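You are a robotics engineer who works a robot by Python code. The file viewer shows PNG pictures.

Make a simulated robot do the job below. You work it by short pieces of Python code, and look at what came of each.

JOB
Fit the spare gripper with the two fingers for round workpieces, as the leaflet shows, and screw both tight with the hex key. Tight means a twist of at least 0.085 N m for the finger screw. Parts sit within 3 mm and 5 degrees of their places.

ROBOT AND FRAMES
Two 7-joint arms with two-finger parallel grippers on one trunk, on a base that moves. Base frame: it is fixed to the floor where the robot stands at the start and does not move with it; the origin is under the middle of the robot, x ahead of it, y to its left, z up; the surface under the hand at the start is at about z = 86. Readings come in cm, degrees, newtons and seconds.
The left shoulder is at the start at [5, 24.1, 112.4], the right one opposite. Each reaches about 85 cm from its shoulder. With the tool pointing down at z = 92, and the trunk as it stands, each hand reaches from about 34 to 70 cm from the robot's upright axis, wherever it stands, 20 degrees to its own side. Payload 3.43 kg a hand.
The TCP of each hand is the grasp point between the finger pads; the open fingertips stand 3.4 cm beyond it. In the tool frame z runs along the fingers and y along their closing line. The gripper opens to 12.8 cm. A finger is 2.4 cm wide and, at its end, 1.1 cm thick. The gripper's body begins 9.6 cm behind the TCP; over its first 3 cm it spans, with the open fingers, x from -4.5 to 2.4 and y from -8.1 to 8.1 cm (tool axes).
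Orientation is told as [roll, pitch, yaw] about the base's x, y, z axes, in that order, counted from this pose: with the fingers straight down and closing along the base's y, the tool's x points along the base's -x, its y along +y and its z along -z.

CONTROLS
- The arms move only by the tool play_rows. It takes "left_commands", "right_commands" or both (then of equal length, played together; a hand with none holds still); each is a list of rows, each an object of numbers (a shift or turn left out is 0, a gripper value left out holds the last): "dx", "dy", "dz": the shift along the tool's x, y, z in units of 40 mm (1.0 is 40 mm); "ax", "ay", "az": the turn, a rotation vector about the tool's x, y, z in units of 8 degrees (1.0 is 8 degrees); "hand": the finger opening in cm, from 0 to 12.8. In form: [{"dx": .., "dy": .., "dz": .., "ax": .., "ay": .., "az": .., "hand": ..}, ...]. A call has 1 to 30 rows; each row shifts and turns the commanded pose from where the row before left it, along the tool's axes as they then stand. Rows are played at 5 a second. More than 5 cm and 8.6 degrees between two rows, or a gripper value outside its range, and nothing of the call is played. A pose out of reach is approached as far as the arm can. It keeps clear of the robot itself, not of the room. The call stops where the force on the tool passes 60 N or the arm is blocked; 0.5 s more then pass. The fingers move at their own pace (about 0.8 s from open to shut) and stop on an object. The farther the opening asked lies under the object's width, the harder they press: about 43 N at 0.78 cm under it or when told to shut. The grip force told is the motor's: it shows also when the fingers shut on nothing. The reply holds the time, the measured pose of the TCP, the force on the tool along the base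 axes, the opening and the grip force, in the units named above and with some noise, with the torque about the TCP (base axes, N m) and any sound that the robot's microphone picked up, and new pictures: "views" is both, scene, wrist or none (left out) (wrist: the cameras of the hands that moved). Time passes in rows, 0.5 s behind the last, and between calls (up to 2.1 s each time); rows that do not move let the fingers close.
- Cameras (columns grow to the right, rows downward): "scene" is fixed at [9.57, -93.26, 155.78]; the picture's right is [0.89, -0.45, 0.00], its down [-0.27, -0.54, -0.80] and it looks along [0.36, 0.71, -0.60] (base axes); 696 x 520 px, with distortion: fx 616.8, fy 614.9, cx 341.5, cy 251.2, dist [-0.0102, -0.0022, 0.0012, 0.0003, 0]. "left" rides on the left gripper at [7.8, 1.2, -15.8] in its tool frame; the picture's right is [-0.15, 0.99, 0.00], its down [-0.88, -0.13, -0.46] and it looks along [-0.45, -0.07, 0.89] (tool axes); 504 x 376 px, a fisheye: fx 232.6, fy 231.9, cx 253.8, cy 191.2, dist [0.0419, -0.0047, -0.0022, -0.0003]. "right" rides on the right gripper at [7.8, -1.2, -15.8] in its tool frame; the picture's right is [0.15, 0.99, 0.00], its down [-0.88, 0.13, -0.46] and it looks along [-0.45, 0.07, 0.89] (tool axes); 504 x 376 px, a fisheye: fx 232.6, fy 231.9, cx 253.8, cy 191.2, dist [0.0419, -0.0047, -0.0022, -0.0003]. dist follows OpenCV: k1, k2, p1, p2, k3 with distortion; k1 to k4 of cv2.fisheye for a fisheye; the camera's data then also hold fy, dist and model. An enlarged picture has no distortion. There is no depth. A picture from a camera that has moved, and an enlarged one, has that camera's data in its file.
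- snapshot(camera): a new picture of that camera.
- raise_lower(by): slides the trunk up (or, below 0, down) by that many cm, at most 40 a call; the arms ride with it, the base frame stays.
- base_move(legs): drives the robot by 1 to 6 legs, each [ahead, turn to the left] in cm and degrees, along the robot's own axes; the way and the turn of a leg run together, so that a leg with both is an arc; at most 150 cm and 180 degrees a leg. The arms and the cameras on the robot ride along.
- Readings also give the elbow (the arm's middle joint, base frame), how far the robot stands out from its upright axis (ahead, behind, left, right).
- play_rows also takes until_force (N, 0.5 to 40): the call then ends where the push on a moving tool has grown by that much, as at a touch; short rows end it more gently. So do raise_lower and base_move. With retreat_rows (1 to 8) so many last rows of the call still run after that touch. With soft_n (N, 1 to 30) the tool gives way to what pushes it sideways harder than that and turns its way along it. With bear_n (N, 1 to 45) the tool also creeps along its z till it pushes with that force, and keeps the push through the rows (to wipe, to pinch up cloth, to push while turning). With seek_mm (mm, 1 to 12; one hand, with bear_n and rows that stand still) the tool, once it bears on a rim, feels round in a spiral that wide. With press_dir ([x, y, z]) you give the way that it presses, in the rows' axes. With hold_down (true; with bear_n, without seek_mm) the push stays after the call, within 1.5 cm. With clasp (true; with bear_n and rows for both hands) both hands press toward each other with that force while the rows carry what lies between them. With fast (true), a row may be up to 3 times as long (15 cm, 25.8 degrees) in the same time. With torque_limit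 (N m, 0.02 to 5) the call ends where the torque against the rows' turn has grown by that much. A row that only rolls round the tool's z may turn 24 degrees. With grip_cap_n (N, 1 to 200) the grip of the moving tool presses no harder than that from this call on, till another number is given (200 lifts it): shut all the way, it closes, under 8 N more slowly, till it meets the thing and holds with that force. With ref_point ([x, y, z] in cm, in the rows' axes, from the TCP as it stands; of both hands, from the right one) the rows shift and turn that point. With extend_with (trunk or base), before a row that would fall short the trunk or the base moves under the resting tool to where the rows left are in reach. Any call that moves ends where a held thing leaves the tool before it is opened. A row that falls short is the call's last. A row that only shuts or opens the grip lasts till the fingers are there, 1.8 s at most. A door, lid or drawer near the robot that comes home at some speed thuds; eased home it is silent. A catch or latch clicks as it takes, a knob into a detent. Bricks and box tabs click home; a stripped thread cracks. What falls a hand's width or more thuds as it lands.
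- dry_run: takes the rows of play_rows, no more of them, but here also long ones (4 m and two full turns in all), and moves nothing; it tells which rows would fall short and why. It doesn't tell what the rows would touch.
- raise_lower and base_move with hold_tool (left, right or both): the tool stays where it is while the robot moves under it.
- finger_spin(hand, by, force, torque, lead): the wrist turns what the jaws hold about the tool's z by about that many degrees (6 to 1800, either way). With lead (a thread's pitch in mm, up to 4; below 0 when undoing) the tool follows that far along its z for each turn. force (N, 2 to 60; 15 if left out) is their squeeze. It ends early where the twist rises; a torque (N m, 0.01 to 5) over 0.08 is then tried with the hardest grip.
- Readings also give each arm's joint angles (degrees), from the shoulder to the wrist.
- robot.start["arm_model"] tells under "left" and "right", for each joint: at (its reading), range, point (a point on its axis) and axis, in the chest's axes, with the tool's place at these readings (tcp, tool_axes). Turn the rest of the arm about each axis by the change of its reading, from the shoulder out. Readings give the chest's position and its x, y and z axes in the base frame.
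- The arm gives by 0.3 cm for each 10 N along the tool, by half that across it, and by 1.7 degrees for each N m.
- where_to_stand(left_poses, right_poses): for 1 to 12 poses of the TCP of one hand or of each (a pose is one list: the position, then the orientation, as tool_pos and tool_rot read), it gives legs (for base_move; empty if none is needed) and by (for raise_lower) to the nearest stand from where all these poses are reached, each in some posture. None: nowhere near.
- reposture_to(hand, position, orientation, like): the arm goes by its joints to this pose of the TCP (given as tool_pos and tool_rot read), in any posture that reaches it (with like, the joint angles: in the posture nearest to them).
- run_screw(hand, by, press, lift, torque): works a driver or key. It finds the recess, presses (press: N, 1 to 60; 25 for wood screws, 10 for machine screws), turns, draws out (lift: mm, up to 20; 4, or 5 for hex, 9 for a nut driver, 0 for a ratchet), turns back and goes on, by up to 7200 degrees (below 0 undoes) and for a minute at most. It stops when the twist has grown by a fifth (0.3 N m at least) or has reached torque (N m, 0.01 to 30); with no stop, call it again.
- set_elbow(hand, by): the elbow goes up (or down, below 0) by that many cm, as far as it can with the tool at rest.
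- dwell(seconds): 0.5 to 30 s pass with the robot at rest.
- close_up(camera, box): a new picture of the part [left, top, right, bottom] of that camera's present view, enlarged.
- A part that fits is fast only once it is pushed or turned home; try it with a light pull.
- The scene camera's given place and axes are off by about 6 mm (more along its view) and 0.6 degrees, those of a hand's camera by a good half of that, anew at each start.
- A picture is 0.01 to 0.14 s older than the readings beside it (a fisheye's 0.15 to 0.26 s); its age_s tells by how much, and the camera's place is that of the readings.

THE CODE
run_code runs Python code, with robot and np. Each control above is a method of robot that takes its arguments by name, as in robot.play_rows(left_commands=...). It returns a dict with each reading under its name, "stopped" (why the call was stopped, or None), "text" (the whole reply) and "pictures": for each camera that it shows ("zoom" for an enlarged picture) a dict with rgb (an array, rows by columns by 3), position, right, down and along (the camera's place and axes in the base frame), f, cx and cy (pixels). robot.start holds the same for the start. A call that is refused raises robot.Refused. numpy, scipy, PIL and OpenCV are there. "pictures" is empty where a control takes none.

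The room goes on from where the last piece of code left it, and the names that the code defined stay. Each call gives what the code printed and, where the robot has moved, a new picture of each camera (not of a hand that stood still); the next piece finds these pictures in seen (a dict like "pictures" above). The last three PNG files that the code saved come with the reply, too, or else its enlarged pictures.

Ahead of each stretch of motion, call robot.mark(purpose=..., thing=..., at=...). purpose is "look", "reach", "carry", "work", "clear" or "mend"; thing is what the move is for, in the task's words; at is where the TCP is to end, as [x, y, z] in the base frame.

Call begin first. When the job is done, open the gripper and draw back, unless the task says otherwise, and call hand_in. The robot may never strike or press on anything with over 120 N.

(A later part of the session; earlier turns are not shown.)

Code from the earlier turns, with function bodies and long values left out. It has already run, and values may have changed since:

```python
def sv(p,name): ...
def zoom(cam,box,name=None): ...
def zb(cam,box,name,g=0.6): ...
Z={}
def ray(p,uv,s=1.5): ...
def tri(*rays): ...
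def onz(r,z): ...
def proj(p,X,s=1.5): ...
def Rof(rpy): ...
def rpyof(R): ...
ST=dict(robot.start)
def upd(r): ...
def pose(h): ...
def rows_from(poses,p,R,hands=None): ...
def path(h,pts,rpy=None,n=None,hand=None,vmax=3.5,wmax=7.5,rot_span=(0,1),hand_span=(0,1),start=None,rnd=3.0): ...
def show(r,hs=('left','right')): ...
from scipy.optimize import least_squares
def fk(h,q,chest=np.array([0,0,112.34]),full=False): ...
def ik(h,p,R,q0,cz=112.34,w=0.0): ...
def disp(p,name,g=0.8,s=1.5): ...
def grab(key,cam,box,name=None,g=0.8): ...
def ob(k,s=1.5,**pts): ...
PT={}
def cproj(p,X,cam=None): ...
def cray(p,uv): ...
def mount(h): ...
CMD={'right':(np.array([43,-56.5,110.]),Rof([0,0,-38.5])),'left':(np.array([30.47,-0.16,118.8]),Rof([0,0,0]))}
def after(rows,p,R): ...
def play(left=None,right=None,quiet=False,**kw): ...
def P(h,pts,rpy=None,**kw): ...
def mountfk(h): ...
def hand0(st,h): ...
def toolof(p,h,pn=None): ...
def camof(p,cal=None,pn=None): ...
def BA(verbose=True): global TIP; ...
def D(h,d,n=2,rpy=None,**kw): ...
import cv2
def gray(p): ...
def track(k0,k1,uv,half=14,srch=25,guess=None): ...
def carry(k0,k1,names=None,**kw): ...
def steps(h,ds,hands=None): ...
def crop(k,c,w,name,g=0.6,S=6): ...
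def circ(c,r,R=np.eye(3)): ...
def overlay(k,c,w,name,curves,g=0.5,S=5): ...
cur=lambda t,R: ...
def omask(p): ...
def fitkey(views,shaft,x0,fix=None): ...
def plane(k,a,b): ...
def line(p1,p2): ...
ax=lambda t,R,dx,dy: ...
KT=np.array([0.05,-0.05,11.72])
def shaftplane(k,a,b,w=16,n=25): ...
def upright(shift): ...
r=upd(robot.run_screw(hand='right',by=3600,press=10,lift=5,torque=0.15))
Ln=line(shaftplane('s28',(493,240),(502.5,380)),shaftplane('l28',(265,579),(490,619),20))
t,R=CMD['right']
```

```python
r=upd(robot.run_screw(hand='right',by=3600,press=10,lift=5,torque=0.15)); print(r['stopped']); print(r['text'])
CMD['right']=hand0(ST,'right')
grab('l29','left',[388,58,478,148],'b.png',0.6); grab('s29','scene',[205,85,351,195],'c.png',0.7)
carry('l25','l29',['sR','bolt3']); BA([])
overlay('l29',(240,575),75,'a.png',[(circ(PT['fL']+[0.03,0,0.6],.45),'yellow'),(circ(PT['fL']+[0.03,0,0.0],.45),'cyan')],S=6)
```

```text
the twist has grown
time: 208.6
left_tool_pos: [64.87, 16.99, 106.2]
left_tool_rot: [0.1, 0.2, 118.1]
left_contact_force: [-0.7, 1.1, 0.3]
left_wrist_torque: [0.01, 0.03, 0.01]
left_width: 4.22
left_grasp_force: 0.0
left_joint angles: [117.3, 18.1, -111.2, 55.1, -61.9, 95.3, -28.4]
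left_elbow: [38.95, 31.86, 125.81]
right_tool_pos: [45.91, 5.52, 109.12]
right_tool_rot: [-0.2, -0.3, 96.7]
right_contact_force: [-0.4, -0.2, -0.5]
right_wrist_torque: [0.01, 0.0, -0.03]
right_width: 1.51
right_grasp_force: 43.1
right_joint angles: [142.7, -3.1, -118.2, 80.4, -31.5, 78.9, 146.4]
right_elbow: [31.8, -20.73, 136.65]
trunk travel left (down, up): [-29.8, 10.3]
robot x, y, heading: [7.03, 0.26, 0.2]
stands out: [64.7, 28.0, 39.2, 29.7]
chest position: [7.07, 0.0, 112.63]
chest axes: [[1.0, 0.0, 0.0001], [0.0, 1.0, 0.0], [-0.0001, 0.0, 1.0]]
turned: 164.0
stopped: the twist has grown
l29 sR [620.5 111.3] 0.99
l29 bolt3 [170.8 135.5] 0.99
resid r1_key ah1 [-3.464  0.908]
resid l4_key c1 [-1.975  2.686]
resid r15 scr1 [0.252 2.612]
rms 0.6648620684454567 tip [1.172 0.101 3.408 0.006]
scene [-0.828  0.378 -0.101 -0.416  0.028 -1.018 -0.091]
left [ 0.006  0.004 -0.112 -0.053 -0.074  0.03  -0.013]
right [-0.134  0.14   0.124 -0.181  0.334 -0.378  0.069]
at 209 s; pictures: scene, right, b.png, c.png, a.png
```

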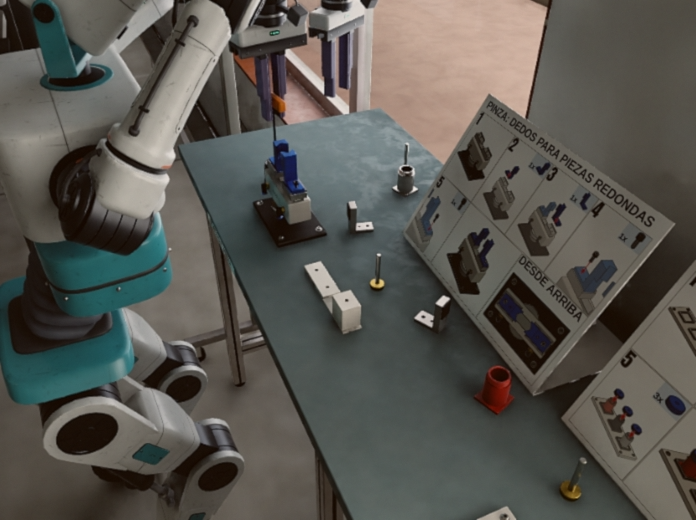

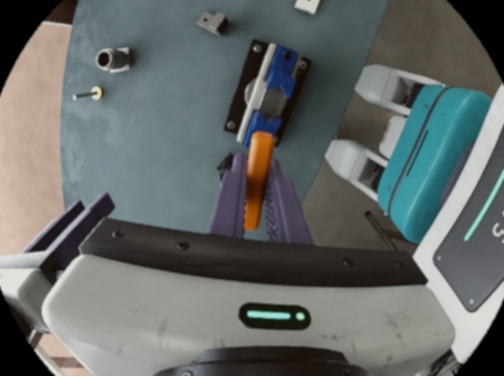

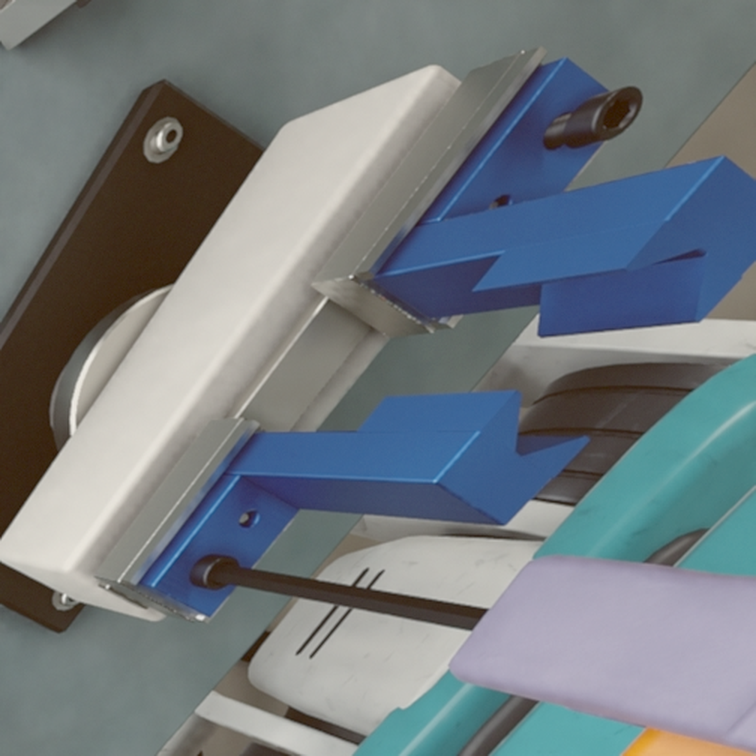

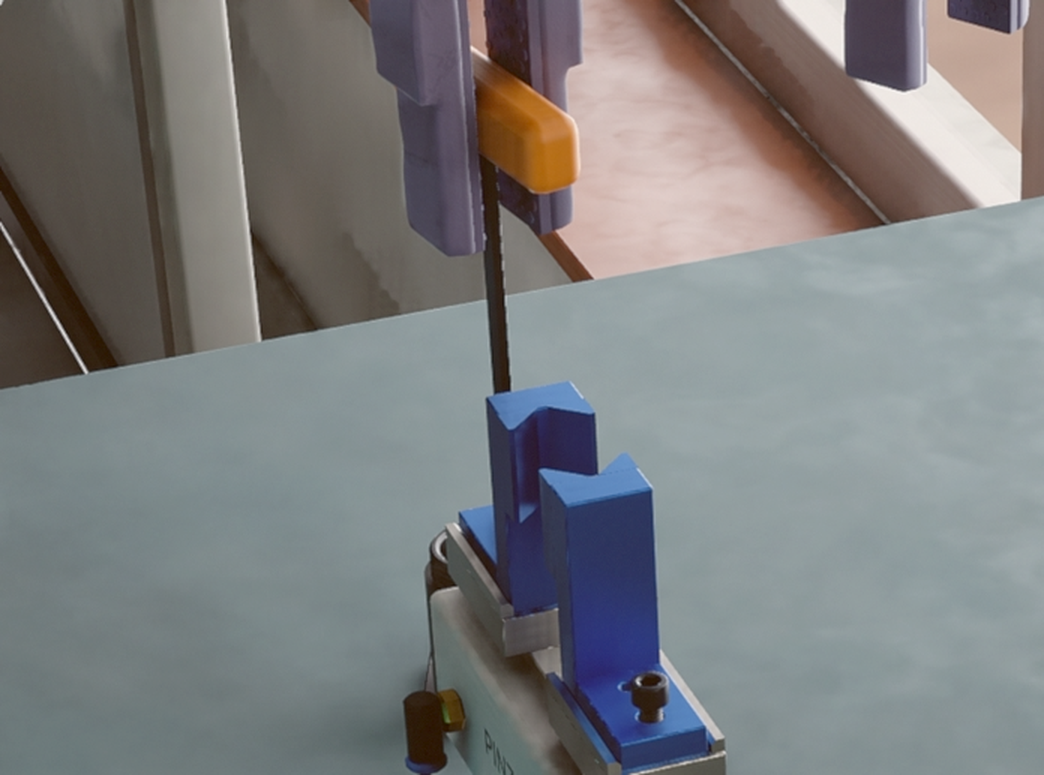

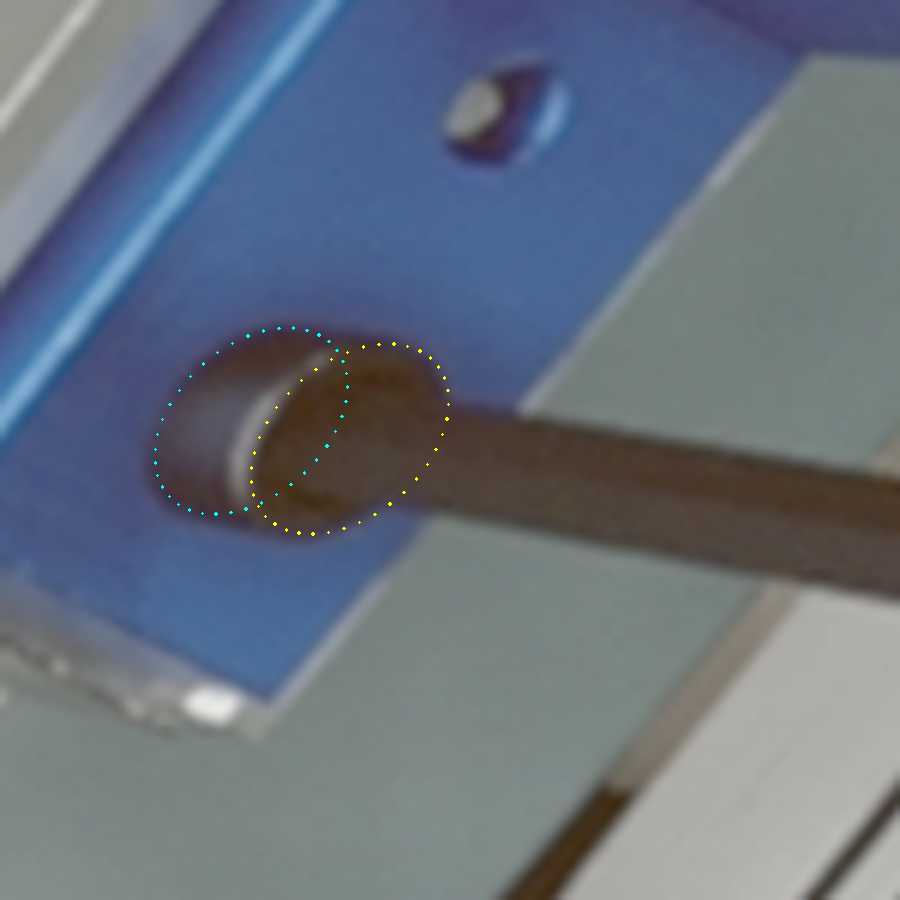

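```python
r=play(right=[{'dz':0.12/4},{'dz':0.12/4}]+[{'az':1.0/8}]*22,torque_limit=0.15)
print(r['text'])
```

```text
t 210.7 stopped: stopped in row 9 (right hand): the torque grew by the amount asked; the commanded pose is now the measured one
right tool_pos=[45.91, 5.56, 109.12] tool_rot=[-0.2, 0.0, 92.0] contact_force=[-0.7, -0.3, 0.9] wrist_torque=[0.04, 0.01, 0.04] width=1.51 grasp_force=42.8 joint angles=[143.4, -3.7, -119.1, 80.1, -30.5, 78.7, 150.5] elbow=[31.21, -20.6, 136.95]
chest [7.07, 0.0, 112.64] []
right cmd [ 45.91   5.56 109.12] [-0.2  0.  92. ] fk [ 45.916   5.642 109.117] [-0.23  -0.095 91.984]
EXTRA ["right joints allow a turn about the tool's z of: [30.0, -340.0]", 'stopped in row 9 (right hand): the torque grew by the amount asked; the commanded pose is now the measured one']
time: 210.7
left_tool_pos: [64.87, 17.0, 106.18]
left_tool_rot: [0.1, 0.2, 118.1]
left_contact_force: [0.2, -1.3, 0.3]
left_wrist_torque: [0.01, 0.01, -0.02]
left_width: 4.22
left_grasp_force: 0.0
left_joint angles: [117.3, 18.1, -111.2, 55.1, -61.9, 95.2, -28.4]
left_elbow: [38.95, 31.86, 125.81]
right_tool_pos: [45.91, 5.56, 109.12]
right_tool_rot: [-0.2, 0.0, 92.0]
right_contact_force: [-0.7, -0.3, 0.9]
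right_wrist_torque: [0.04, 0.01, 0.04]
right_width: 1.51
right_grasp_force: 42.8
right_joint angles: [143.4, -3.7, -119.1, 80.1, -30.5, 78.7, 150.5]
right_elbow: [31.21, -20.6, 136.95]
right joints allow a turn about the tool's z of: [30.0, -340.0]
trunk travel left (down, up): [-29.8, 10.3]
robot x, y, heading: [7.03, 0.26, 0.2]
stands out: [64.7, 28.0, 39.2, 29.7]
chest position: [7.07, 0.0, 112.64]
chest axes: [[1.0, 0.0, 0.0001], [0.0, 1.0, 0.0001], [-0.0001, -0.0001, 1.0]]
stopped in row 9 (right hand): the torque grew by the amount asked; the commanded pose is now the measured one
at 211 s; pictures: scene, right
```

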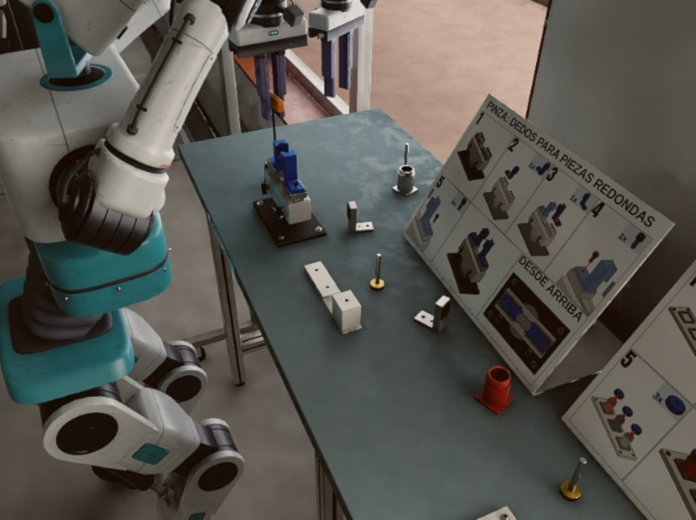

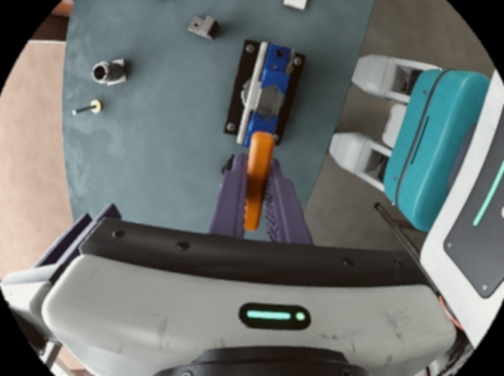

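```python
CMD['right']=hand0(ST,'right')
robot.mark(purpose='carry',thing='hex key',at=[45.27,-5.68,110.4])
a=steps('right',[[0,0,0.3],[0,0,0.6]])
st=after(a,*CMD['right'])
a=a+path('right',[[st[0][0],st[0][1],115.6],[45.27,-5.68,115.6],[45.27,-5.68,110.5]],[0,0,255],start=st,rnd=2.0,n=26)
d=robot.dry_run(right_commands=a)['text']; print(len(a),d,max(abs(w['az']) for w in a)*8)
if 'every row' in d:
    r=play(right=a)
    grab('r30','right',[195,35,335,175],'a.png',0.6)
    grab('s30','scene',[225,105,361,207],'b.png',0.7)
    grab('l30','left',[400,10,500,110],'c.png',0.6)
```

```text
28 every row is in reach 8.34293765430996
t 216.6 stopped: None
right tool_pos=[45.24, -5.52, 110.65] tool_rot=[0.1, -0.3, -105.0] contact_force=[0.2, -0.5, 0.0] wrist_torque=[0.04, 0.01, -0.06] width=1.51 grasp_force=43.3 joint angles=[121.8, 22.0, -88.9, 96.4, -59.0, 99.3, 2.1] elbow=[37.23, -33.82, 128.43]
chest [6.98, -0.02, 112.88] []
right cmd [ 45.27  -5.68 110.5 ] [   0.    0. -105.] fk [ 45.24   -5.557 110.607] [   0.063   -0.22  -104.887]
EXTRA ["right joints allow a turn about the tool's z of: [210.0, -180.0]"]
at 217 s; pictures: scene, right, a.png, b.png, c.png
```

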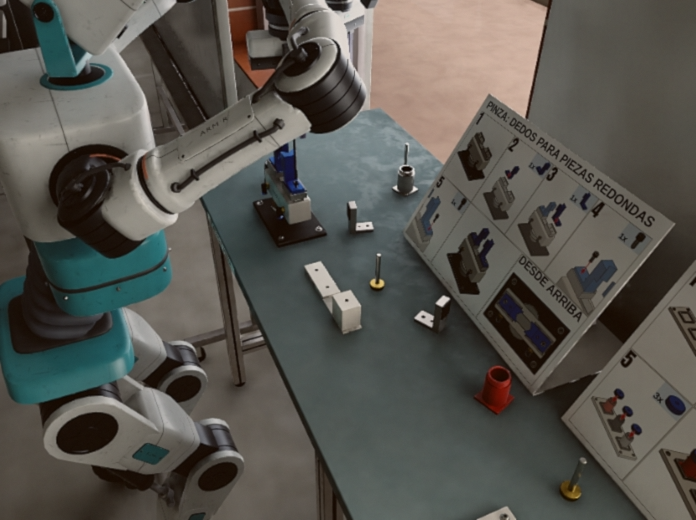

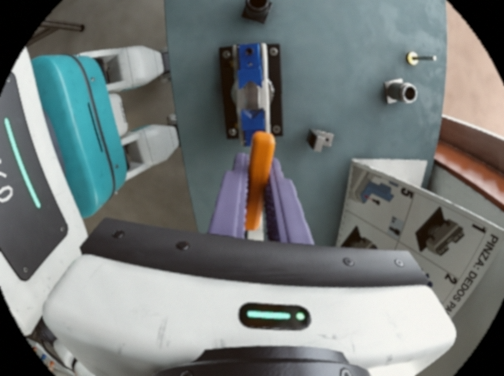

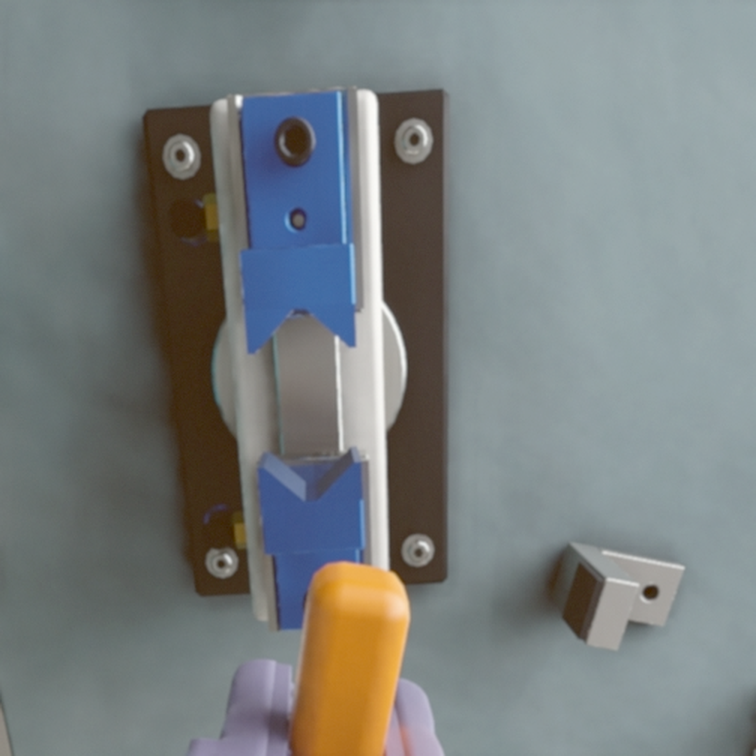

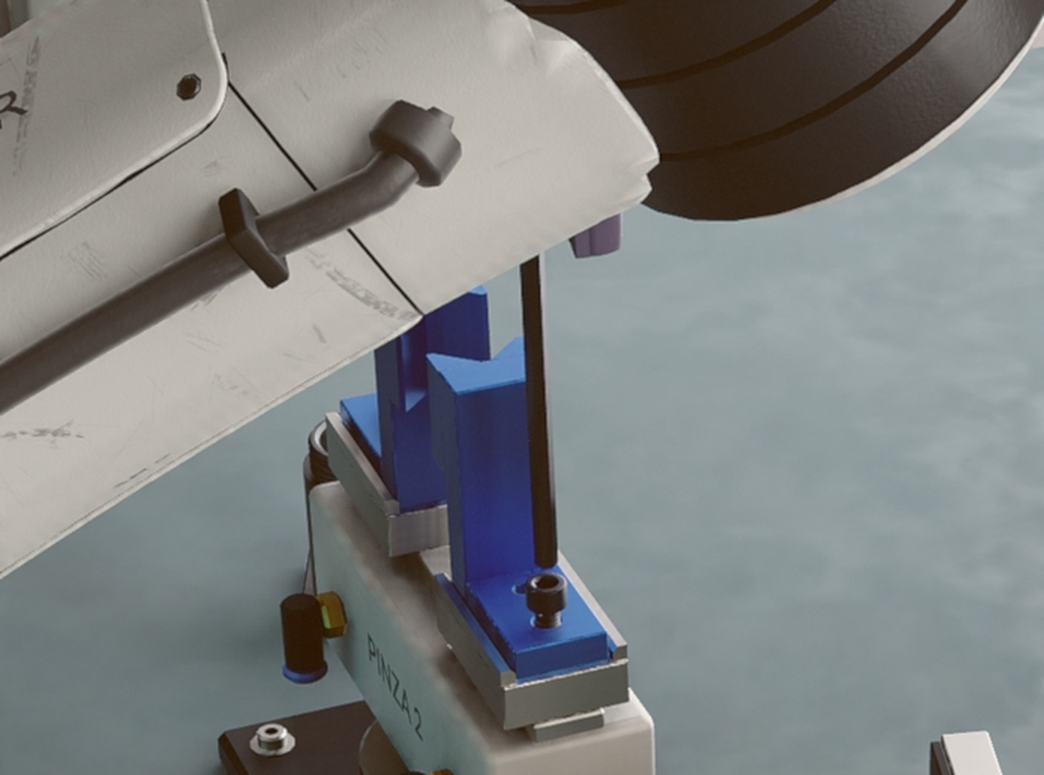

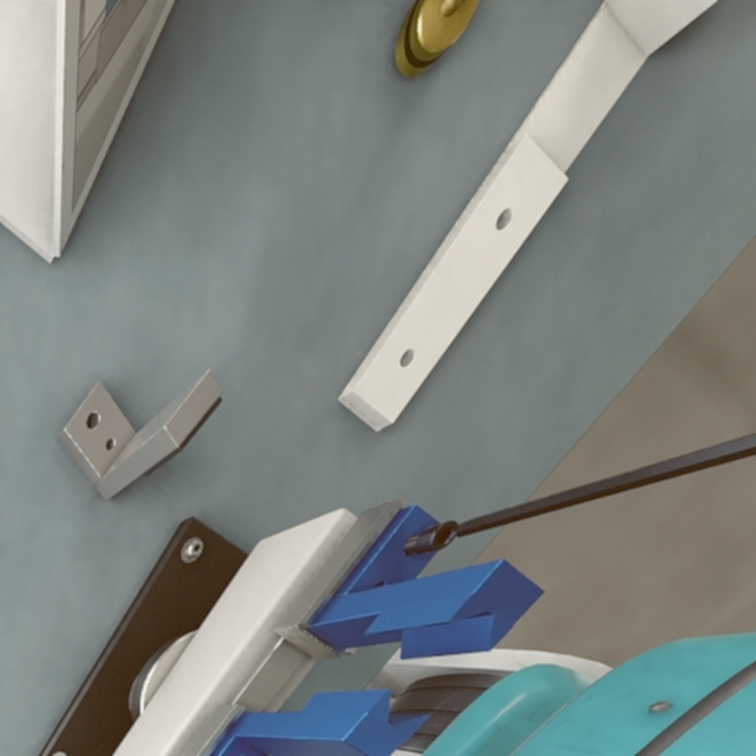

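```python
ob('r30',bolt1=(180.5,155.5),bolt4=(414,139),bolt2=(221,564.5),bolt3=(418.5,551.5),g1h1=(650.5,592.5))
ob('l30',bolt3=(196,547),g1h1=(93,420),g1h2=(110.5,444),sR=(446.5,533)); ob('s30',sR=(546.5,583),bolt1=(272,732))
BA(['sR'])
t,R=toolof(Z['r30'],'right'); print(t,rpyof(R))
Ln=line(shaftplane('s30',(532,275),(545.5,545)),shaftplane('l30',(490,521.5),(740,447),18))
for z in(98,98.9,105,110): print(Ln(z),R.T@(Ln(z)-t),cproj(Z['s30'],Ln(z)))
print(t+R@[0.05,-0.01,11.72]-PT['sR'])
```

```text
resid r1_key ah1 [-3.477  0.883]
resid l4_key c1 [-1.987  2.699]
resid r15 scr1 [0.302 2.61 ]
rms 0.6706104403362245 tip [1.172 0.1   3.409 0.006]
scene [-0.825  0.382 -0.108 -0.425  0.03  -0.997 -0.116]
left [ 0.007  0.006 -0.115 -0.054 -0.072  0.037 -0.037]
right [-0.142  0.134  0.137 -0.179  0.331 -0.379  0.092]
('left', 216.6) [ 0.011 -0.041 -0.026  0.014  0.024 -0.029]
('right', 216.6) [-0.044 -0.004 -0.214  0.015 -0.047 -0.046]
sR [45.242 -5.657 98.027] [0.018 0.018 0.056]
[ 45.243  -5.61  110.587] [   0.097   -0.301 -105.158]
s30 [529.765 275.112] [542.721 545.139] 19.5 24.125
l30 [489.798 520.821] [740.211 447.708] 15.125 20.375
[45.182 -5.692 98.   ] [-0.029 -0.059 12.587] [544.603 585.048]
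[45.18  -5.694 98.9  ] [-0.036 -0.059 11.687] [543.038 552.464]
[ 45.167  -5.706 105.   ] [-0.083 -0.057  5.588] [532.004 322.649]
[ 45.157  -5.715 110.   ] [-0.121 -0.056  0.588] [522.36 121.78]
[0.008 0.033 0.84 ]
at 217 s; pictures: none, as the robot has not moved
```

```python
robot.mark(purpose='work',thing='finger screw (second), with the hex key',at=[45.24,-5.62,109.1])
r=upd(robot.run_screw(hand='right',by=3600,press=10,lift=5,torque=0.15)); show(r,['right']); print(r['text'].split('\n')[-3:])
CMD['right']=hand0(ST,'right')
grab('l31','left',[400,30,490,120],'b.png',0.6); grab('s31','scene',[235,125,351,212],'c.png',0.7)
```

```text
t 284.1 stopped: None
right tool_pos=[45.19, -5.61, 110.04] tool_rot=[-0.3, 0.0, 80.3] contact_force=[-0.3, -0.2, 0.0] wrist_torque=[-0.02, -0.02, 0.01] width=1.51 grasp_force=43.1 joint angles=[153.7, 11.4, -129.5, 97.6, -28.4, 74.8, 153.3] elbow=[26.81, -28.61, 139.94]
chest [7.06, 0.08, 112.7] []
['chest position: [7.06, 0.08, 112.7]', 'chest axes: [[1.0, 0.0, -0.0001], [0.0, 1.0, 0.0], [0.0001, 0.0, 1.0]]', 'turned: 1004.0']
at 284 s; pictures: scene, right, b.png, c.png
```

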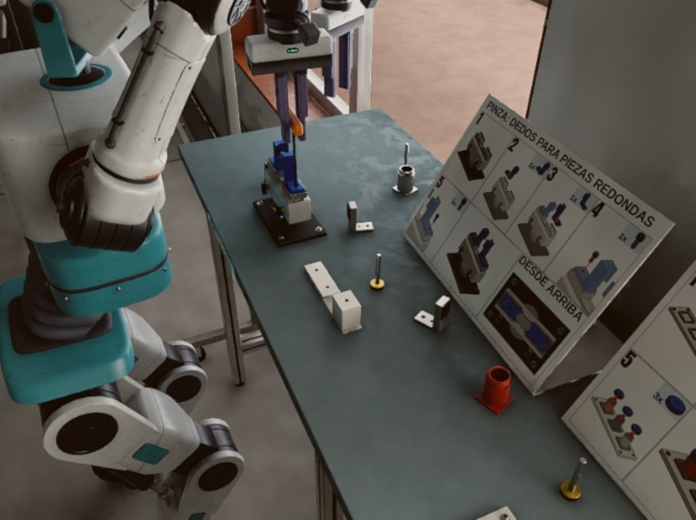

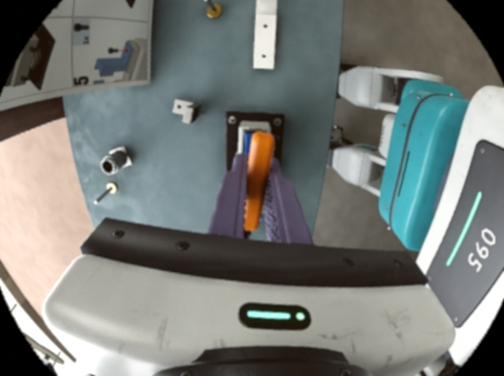

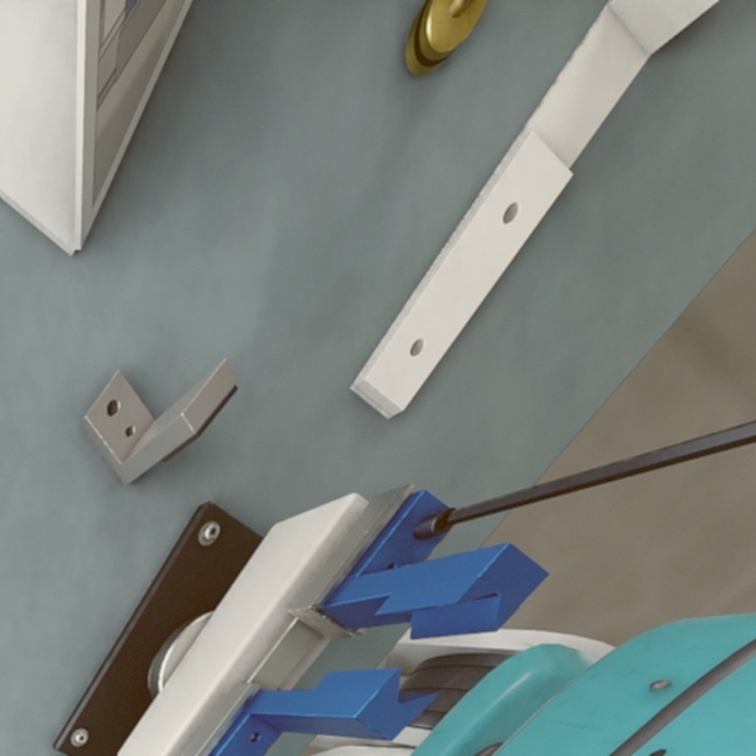

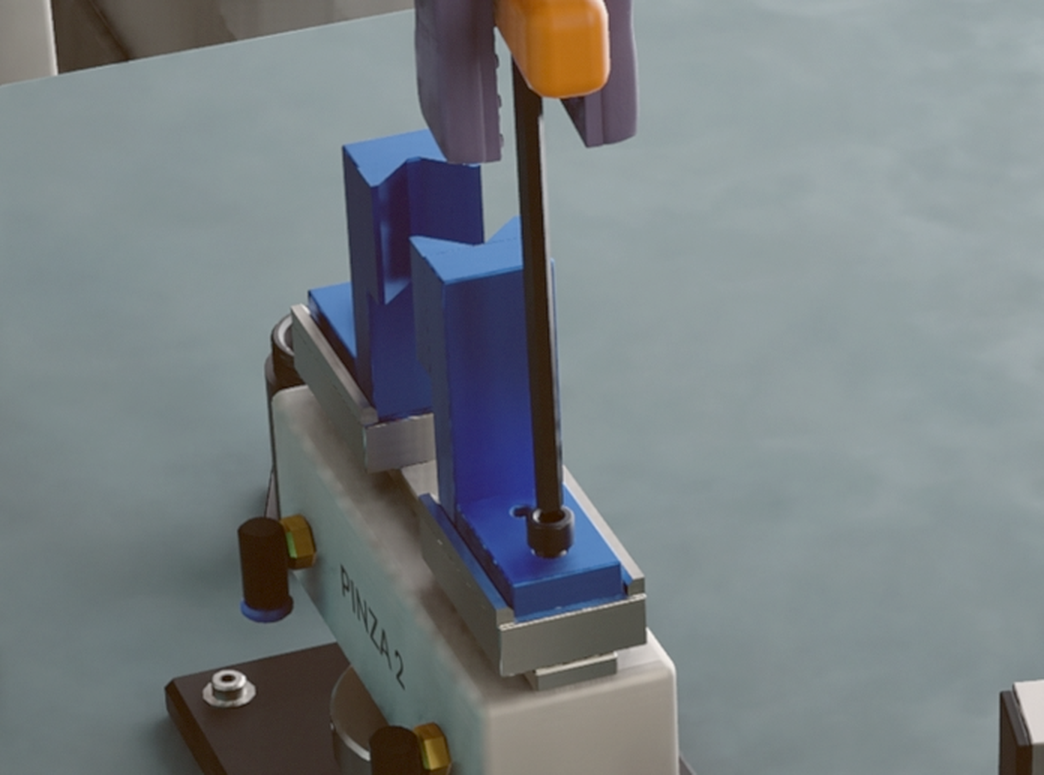

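```python
r=upd(robot.run_screw(hand='right',by=3600,press=10,lift=5,torque=0.15)); show(r,['right']); print(r['text'].split('\n')[-3:])
CMD['right']=hand0(ST,'right')
grab('l32','left',[388,58,478,148],'b.png',0.6); grab('s32','scene',[235,125,351,212],'c.png',0.7)
overlay('s32',(550,530),60,'a.png',[(circ(PT['fR']+[0.02,0,0.6],.45),'yellow'),(circ(PT['fR']+[0.02,0,0.0],.45),'cyan')],S=6)
```

```text
t 335.7 stopped: None
right tool_pos=[45.19, -5.62, 109.79] tool_rot=[0.0, -0.1, 77.6] contact_force=[0.8, -0.1, -0.5] wrist_torque=[0.0, 0.01, -0.01] width=1.51 grasp_force=43.1 joint angles=[140.0, 19.1, -112.2, 97.2, -43.8, 84.1, 168.4] elbow=[31.81, -32.36, 135.0]
chest [7.06, -0.06, 112.56] []
['chest position: [7.06, -0.06, 112.56]', 'chest axes: [[1.0, 0.0, -0.0001], [0.0, 1.0, 0.0], [0.0001, 0.0, 1.0]]', 'turned: 713.0']
at 336 s; pictures: scene, b.png, c.png, a.png
```

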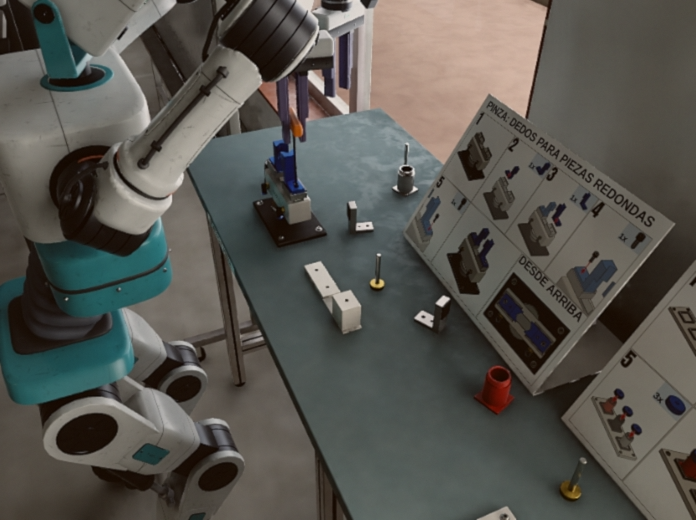

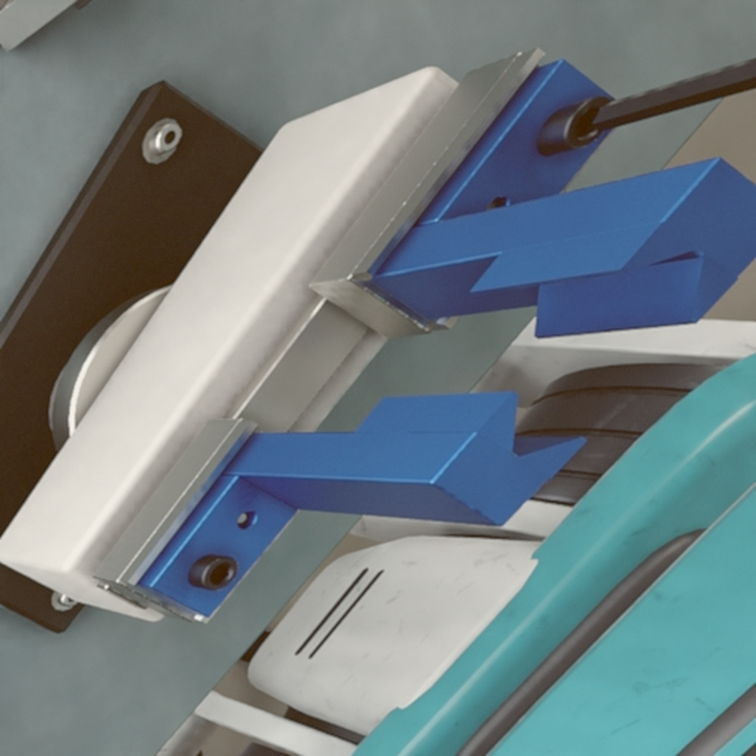

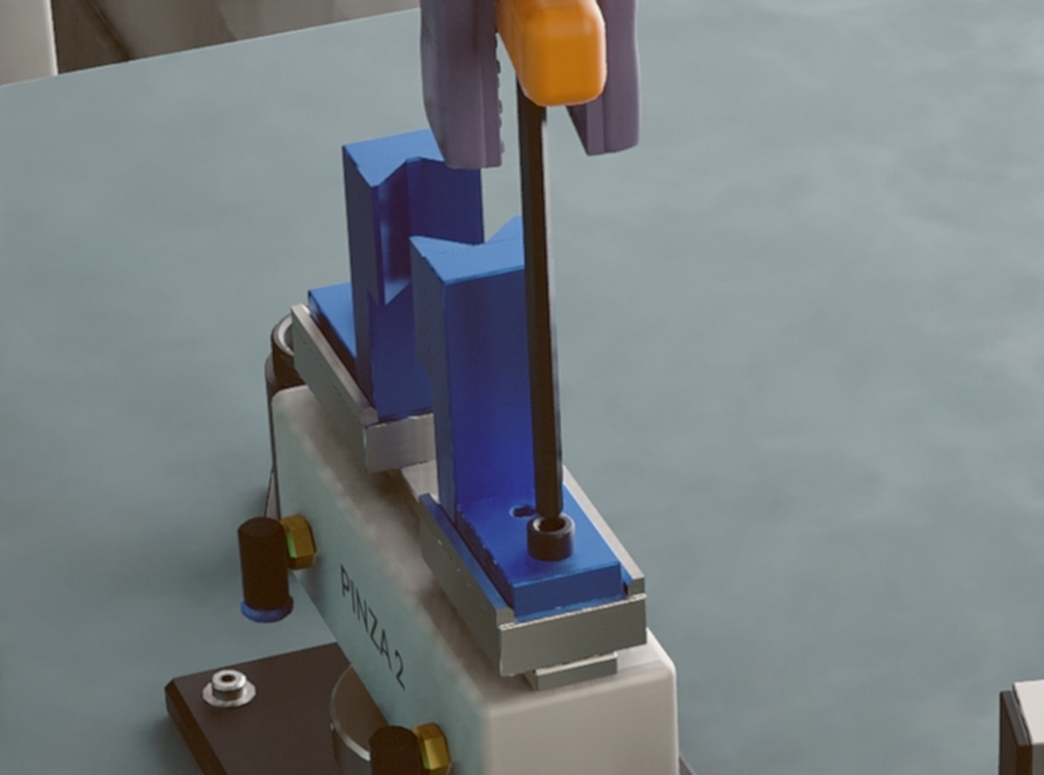

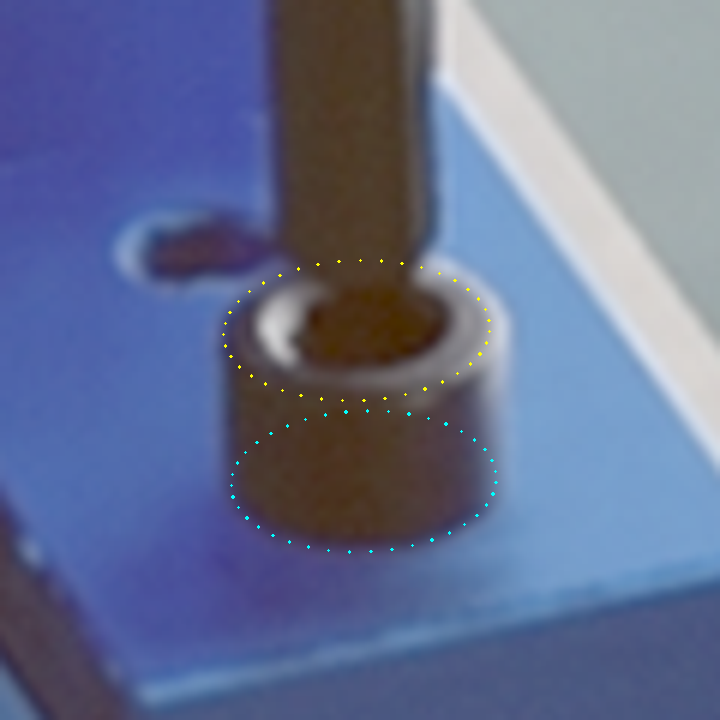

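```python
r=upd(robot.run_screw(hand='right',by=3600,press=10,lift=5,torque=0.15)); show(r,['right']); print(r['text'].split('\n')[-3:])
CMD['right']=hand0(ST,'right')
grab('s33','scene',[235,125,351,212],'c.png',0.7)
overlay('s33',(550,530),60,'a.png',[(circ(PT['fR']+[0.02,0,0.6],.45),'yellow'),(circ(PT['fR']+[0.02,0,0.0],.45),'cyan')],S=6)
```

```text
t 345.8 stopped: the twist has grown
right tool_pos=[45.21, -5.66, 109.07] tool_rot=[-0.1, 0.0, 156.8] contact_force=[0.5, -1.1, -0.1] wrist_torque=[-0.02, -0.07, -0.01] width=1.51 grasp_force=43.2 joint angles=[127.9, 22.3, -98.0, 98.3, -54.6, 92.0, 97.4] elbow=[35.32, -33.94, 130.66]
chest [7.04, -0.06, 112.58] []
['chest axes: [[1.0, 0.0, 0.0001], [0.0, 1.0, 0.0], [-0.0001, 0.0, 1.0]]', 'turned: 86.0', 'stopped: the twist has grown']
at 346 s; pictures: scene, right, c.png, a.png
```

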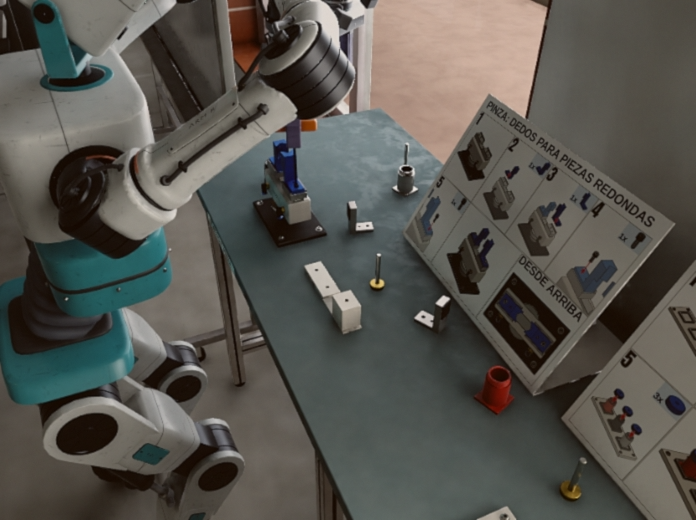

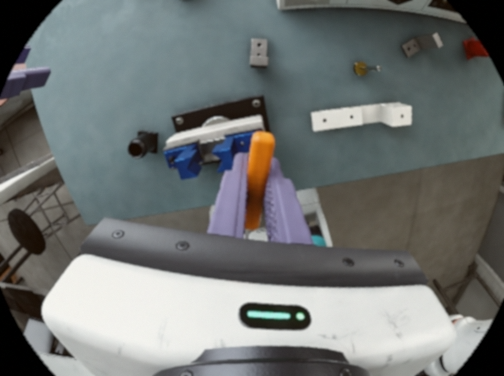

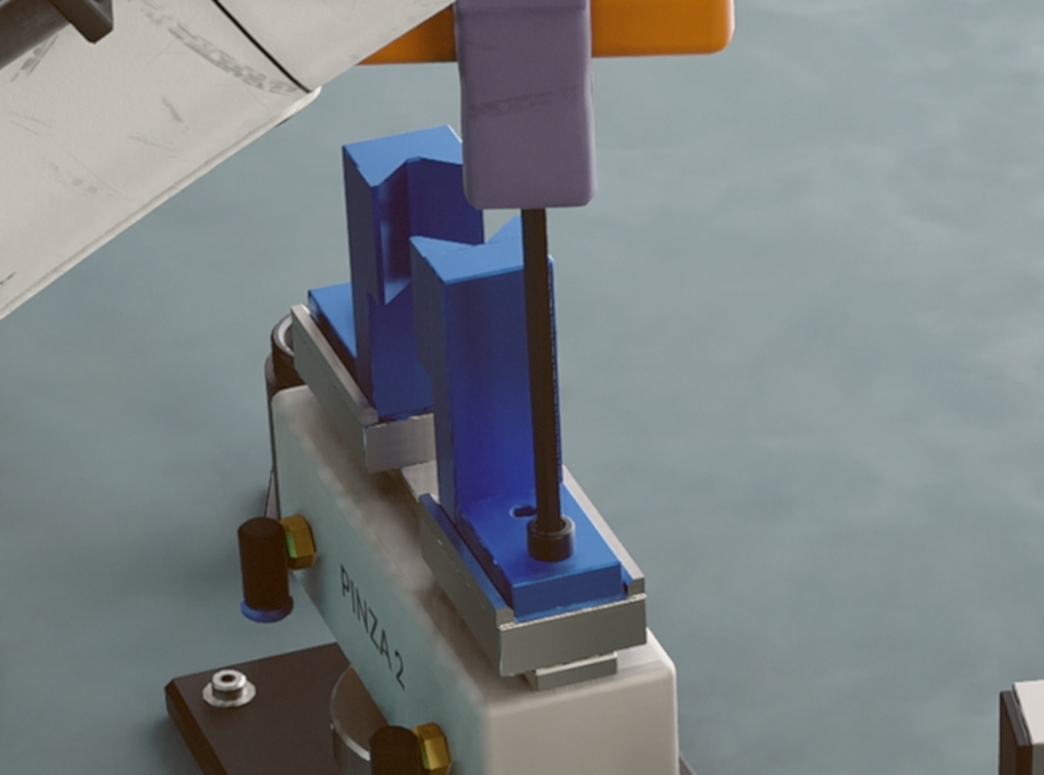

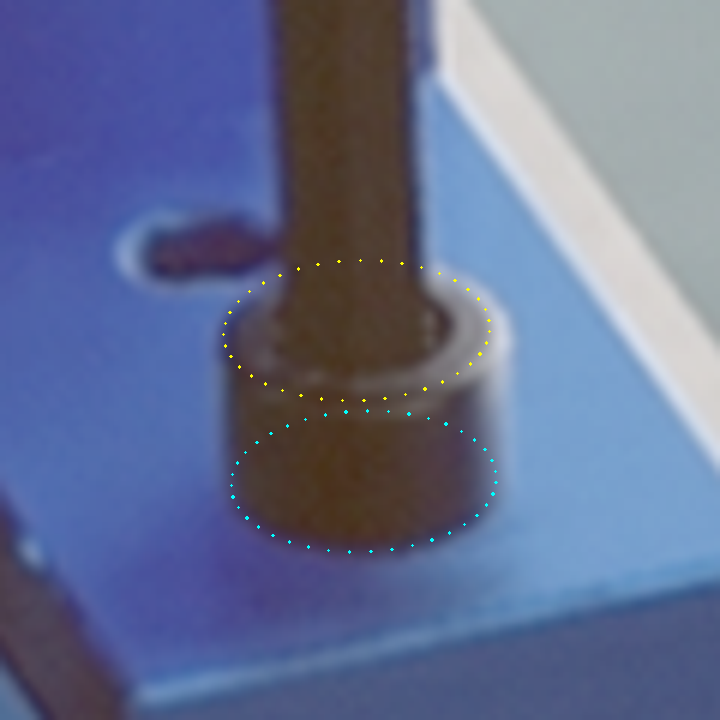

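```python
r=play(right=[{'dz':0.12/4},{'dz':0.12/4}]+[{'az':1.0/8}]*22,torque_limit=0.15)
CMD['right']=hand0(ST,'right')
grab('s34k','scene',[290,245,406,332],'a.png',0.7)
grab('r34k','right',[345,72,429,156],'b.png',0.7)
grab('r34','right',[180,85,340,245],'c.png',0.7)
```

```text
t 348.6 stopped: stopped in row 13 (right hand): the torque grew by the amount asked; the commanded pose is now the measured one
right tool_pos=[45.22, -5.69, 109.07] tool_rot=[-0.3, 0.0, 148.3] contact_force=[0.0, -0.1, 0.1] wrist_torque=[-0.05, -0.01, 0.08] width=1.51 grasp_force=43.2 joint angles=[128.9, 22.3, -99.3, 98.5, -53.8, 91.0, 105.3] elbow=[35.17, -33.93, 130.72]
chest [7.05, -0.06, 112.59] []
right cmd [ 45.22  -5.69 109.07] [ -0.3   0.  148.3] fk [ 45.163  -5.609 109.067] [ -0.269  -0.047 148.307]
EXTRA ["right joints allow a turn about the tool's z of: [100.0, -290.0]", 'stopped in row 13 (right hand): the torque grew by the amount asked; the commanded pose is now the measured one']
at 349 s; pictures: scene, right, a.png, b.png, c.png
```

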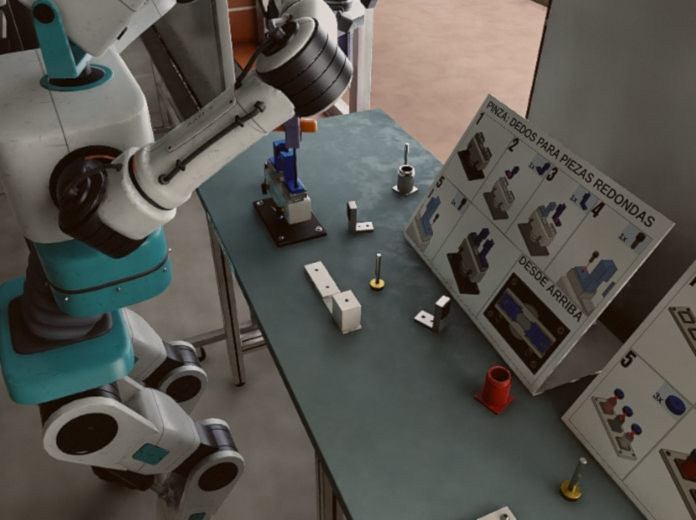

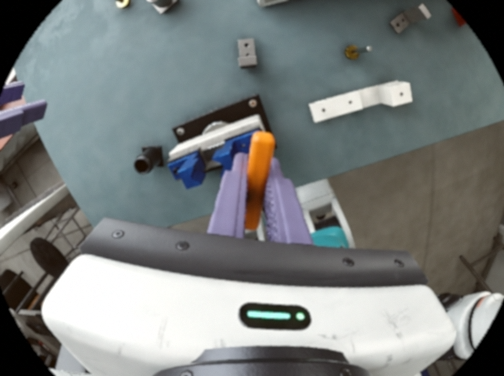

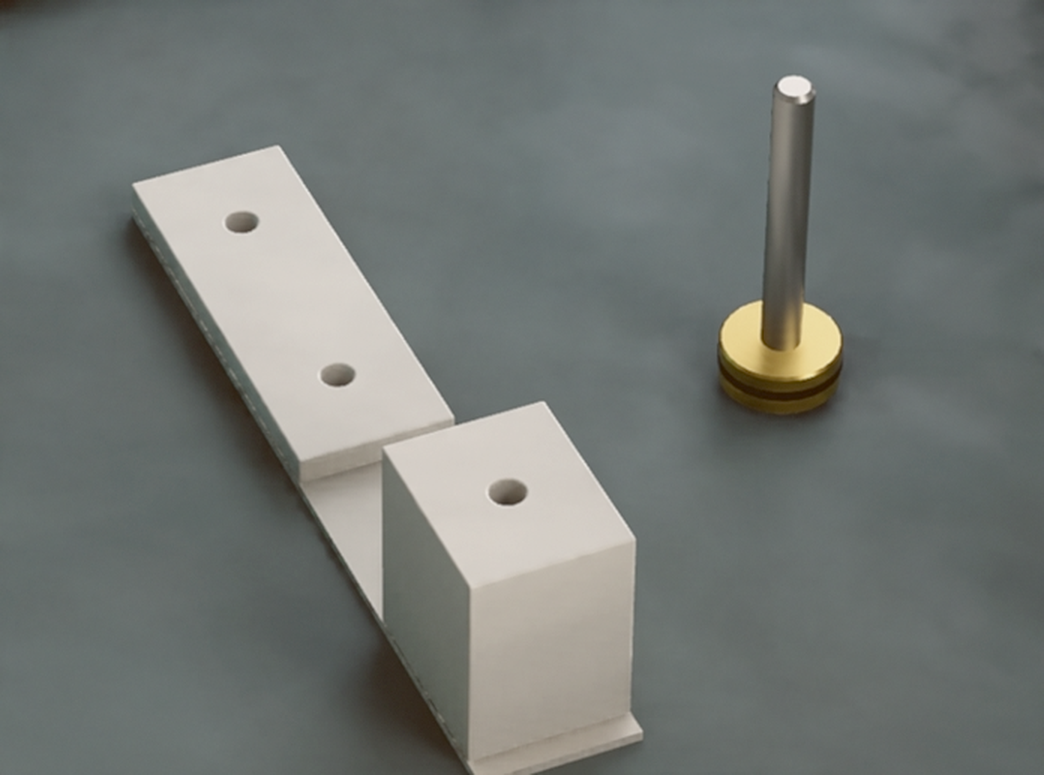

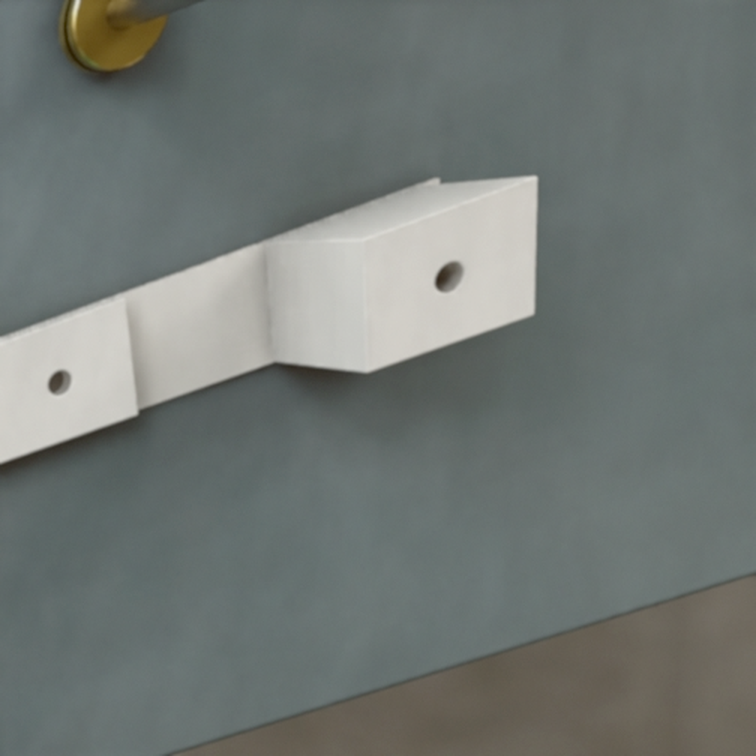

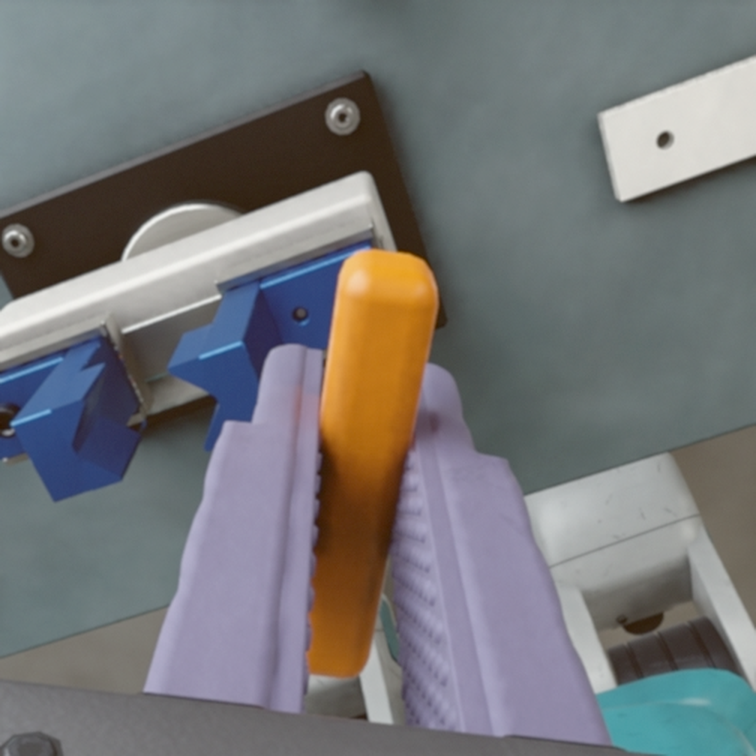

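```python
ob('s34k',kh=(508,492),rh1=(241.5,222),rh2=(337.5,375),c2=(471,588)); ob('r34k',kh=(449.5,276),rh2=(59.5,382),c2=(535,315)); ob('r34',bolt3=(342,118),bolt4=(15,242),rh1=(665,139.5))
ob('l31',rh1=(416.5,347),rh2=(510.5,213),bolt3=(212,531.5),bolt4=(81.5,737),g1h1=(114,407.5))
BA(['kh','rh1','rh2'])
kh=PT['kh']
robot.mark(purpose='carry',thing='hex key, back to its holder',at=[float(kh[0]),float(kh[1]),98.2])
a=steps('right',[[0,0,0.3],[0,0,0.6]])
st=after(a,*CMD['right'])
a=a+path('right',[[st[0][0],st[0][1]-.1,112],[kh[0]+.04,kh[1],107],[kh[0]+.04,kh[1],102.9]],[0,0,266.1],start=st,rnd=2.0,n=19)
d=robot.dry_run(right_commands=a)['text']; print(len(a),d,max(abs(w['az']) for w in a)*8)
if 'every row' in d:
    r=play(right=a)
    grab('r35','right',[200,20,350,170],'a.png',0.7)
    grab('s35','scene',[290,225,406,312],'b.png',0.7)
    grab('l35','left',[420,0,504,84],'c.png',0.7)
```

```text
resid r1_key ah1 [-3.445  0.907]
resid l4_key c1 [-1.987  2.715]
resid r15 scr1 [0.332 2.674]
rms 0.6630128885979575 tip [1.172 0.101 3.409 0.003]
scene [-0.823  0.386 -0.12  -0.427  0.036 -0.975 -0.142]
left [ 0.011  0.007 -0.116 -0.055 -0.069  0.033 -0.039]
right [-0.161  0.124  0.139 -0.177  0.327 -0.378  0.078]
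('right', 348.6) [ 0.041  0.026 -0.031 -0.028  0.046  0.02 ]
kh [ 42.656 -30.406  90.42 ] [0.024 0.028 0.059]
rh1 [ 43.489 -17.438  86.706] [0.024 0.027 0.06 ]
rh2 [ 43.164 -22.424  86.711] [0.023 0.026 0.059]
21 every row is in reach 8.258787178127161
t 353.0 stopped: None
right tool_pos=[42.65, -30.25, 102.96] tool_rot=[-0.2, 0.1, -93.7] contact_force=[-0.1, -0.3, -0.4] wrist_torque=[0.01, -0.02, 0.0] width=1.51 grasp_force=42.5 joint angles=[111.3, 68.6, -86.5, 119.2, -71.0, 106.2, -32.6] elbow=[24.24, -52.57, 117.55]
chest [7.05, -0.06, 112.57] []
right cmd [ 42.696 -30.406 102.9  ] [  0.    0.  -93.9] fk [ 42.691 -30.217 102.875] [ -0.205   0.173 -93.783]
EXTRA ["right joints allow a turn about the tool's z of: [200.0, -140.0]"]
at 353 s; pictures: scene, right, a.png, b.png, c.png
```

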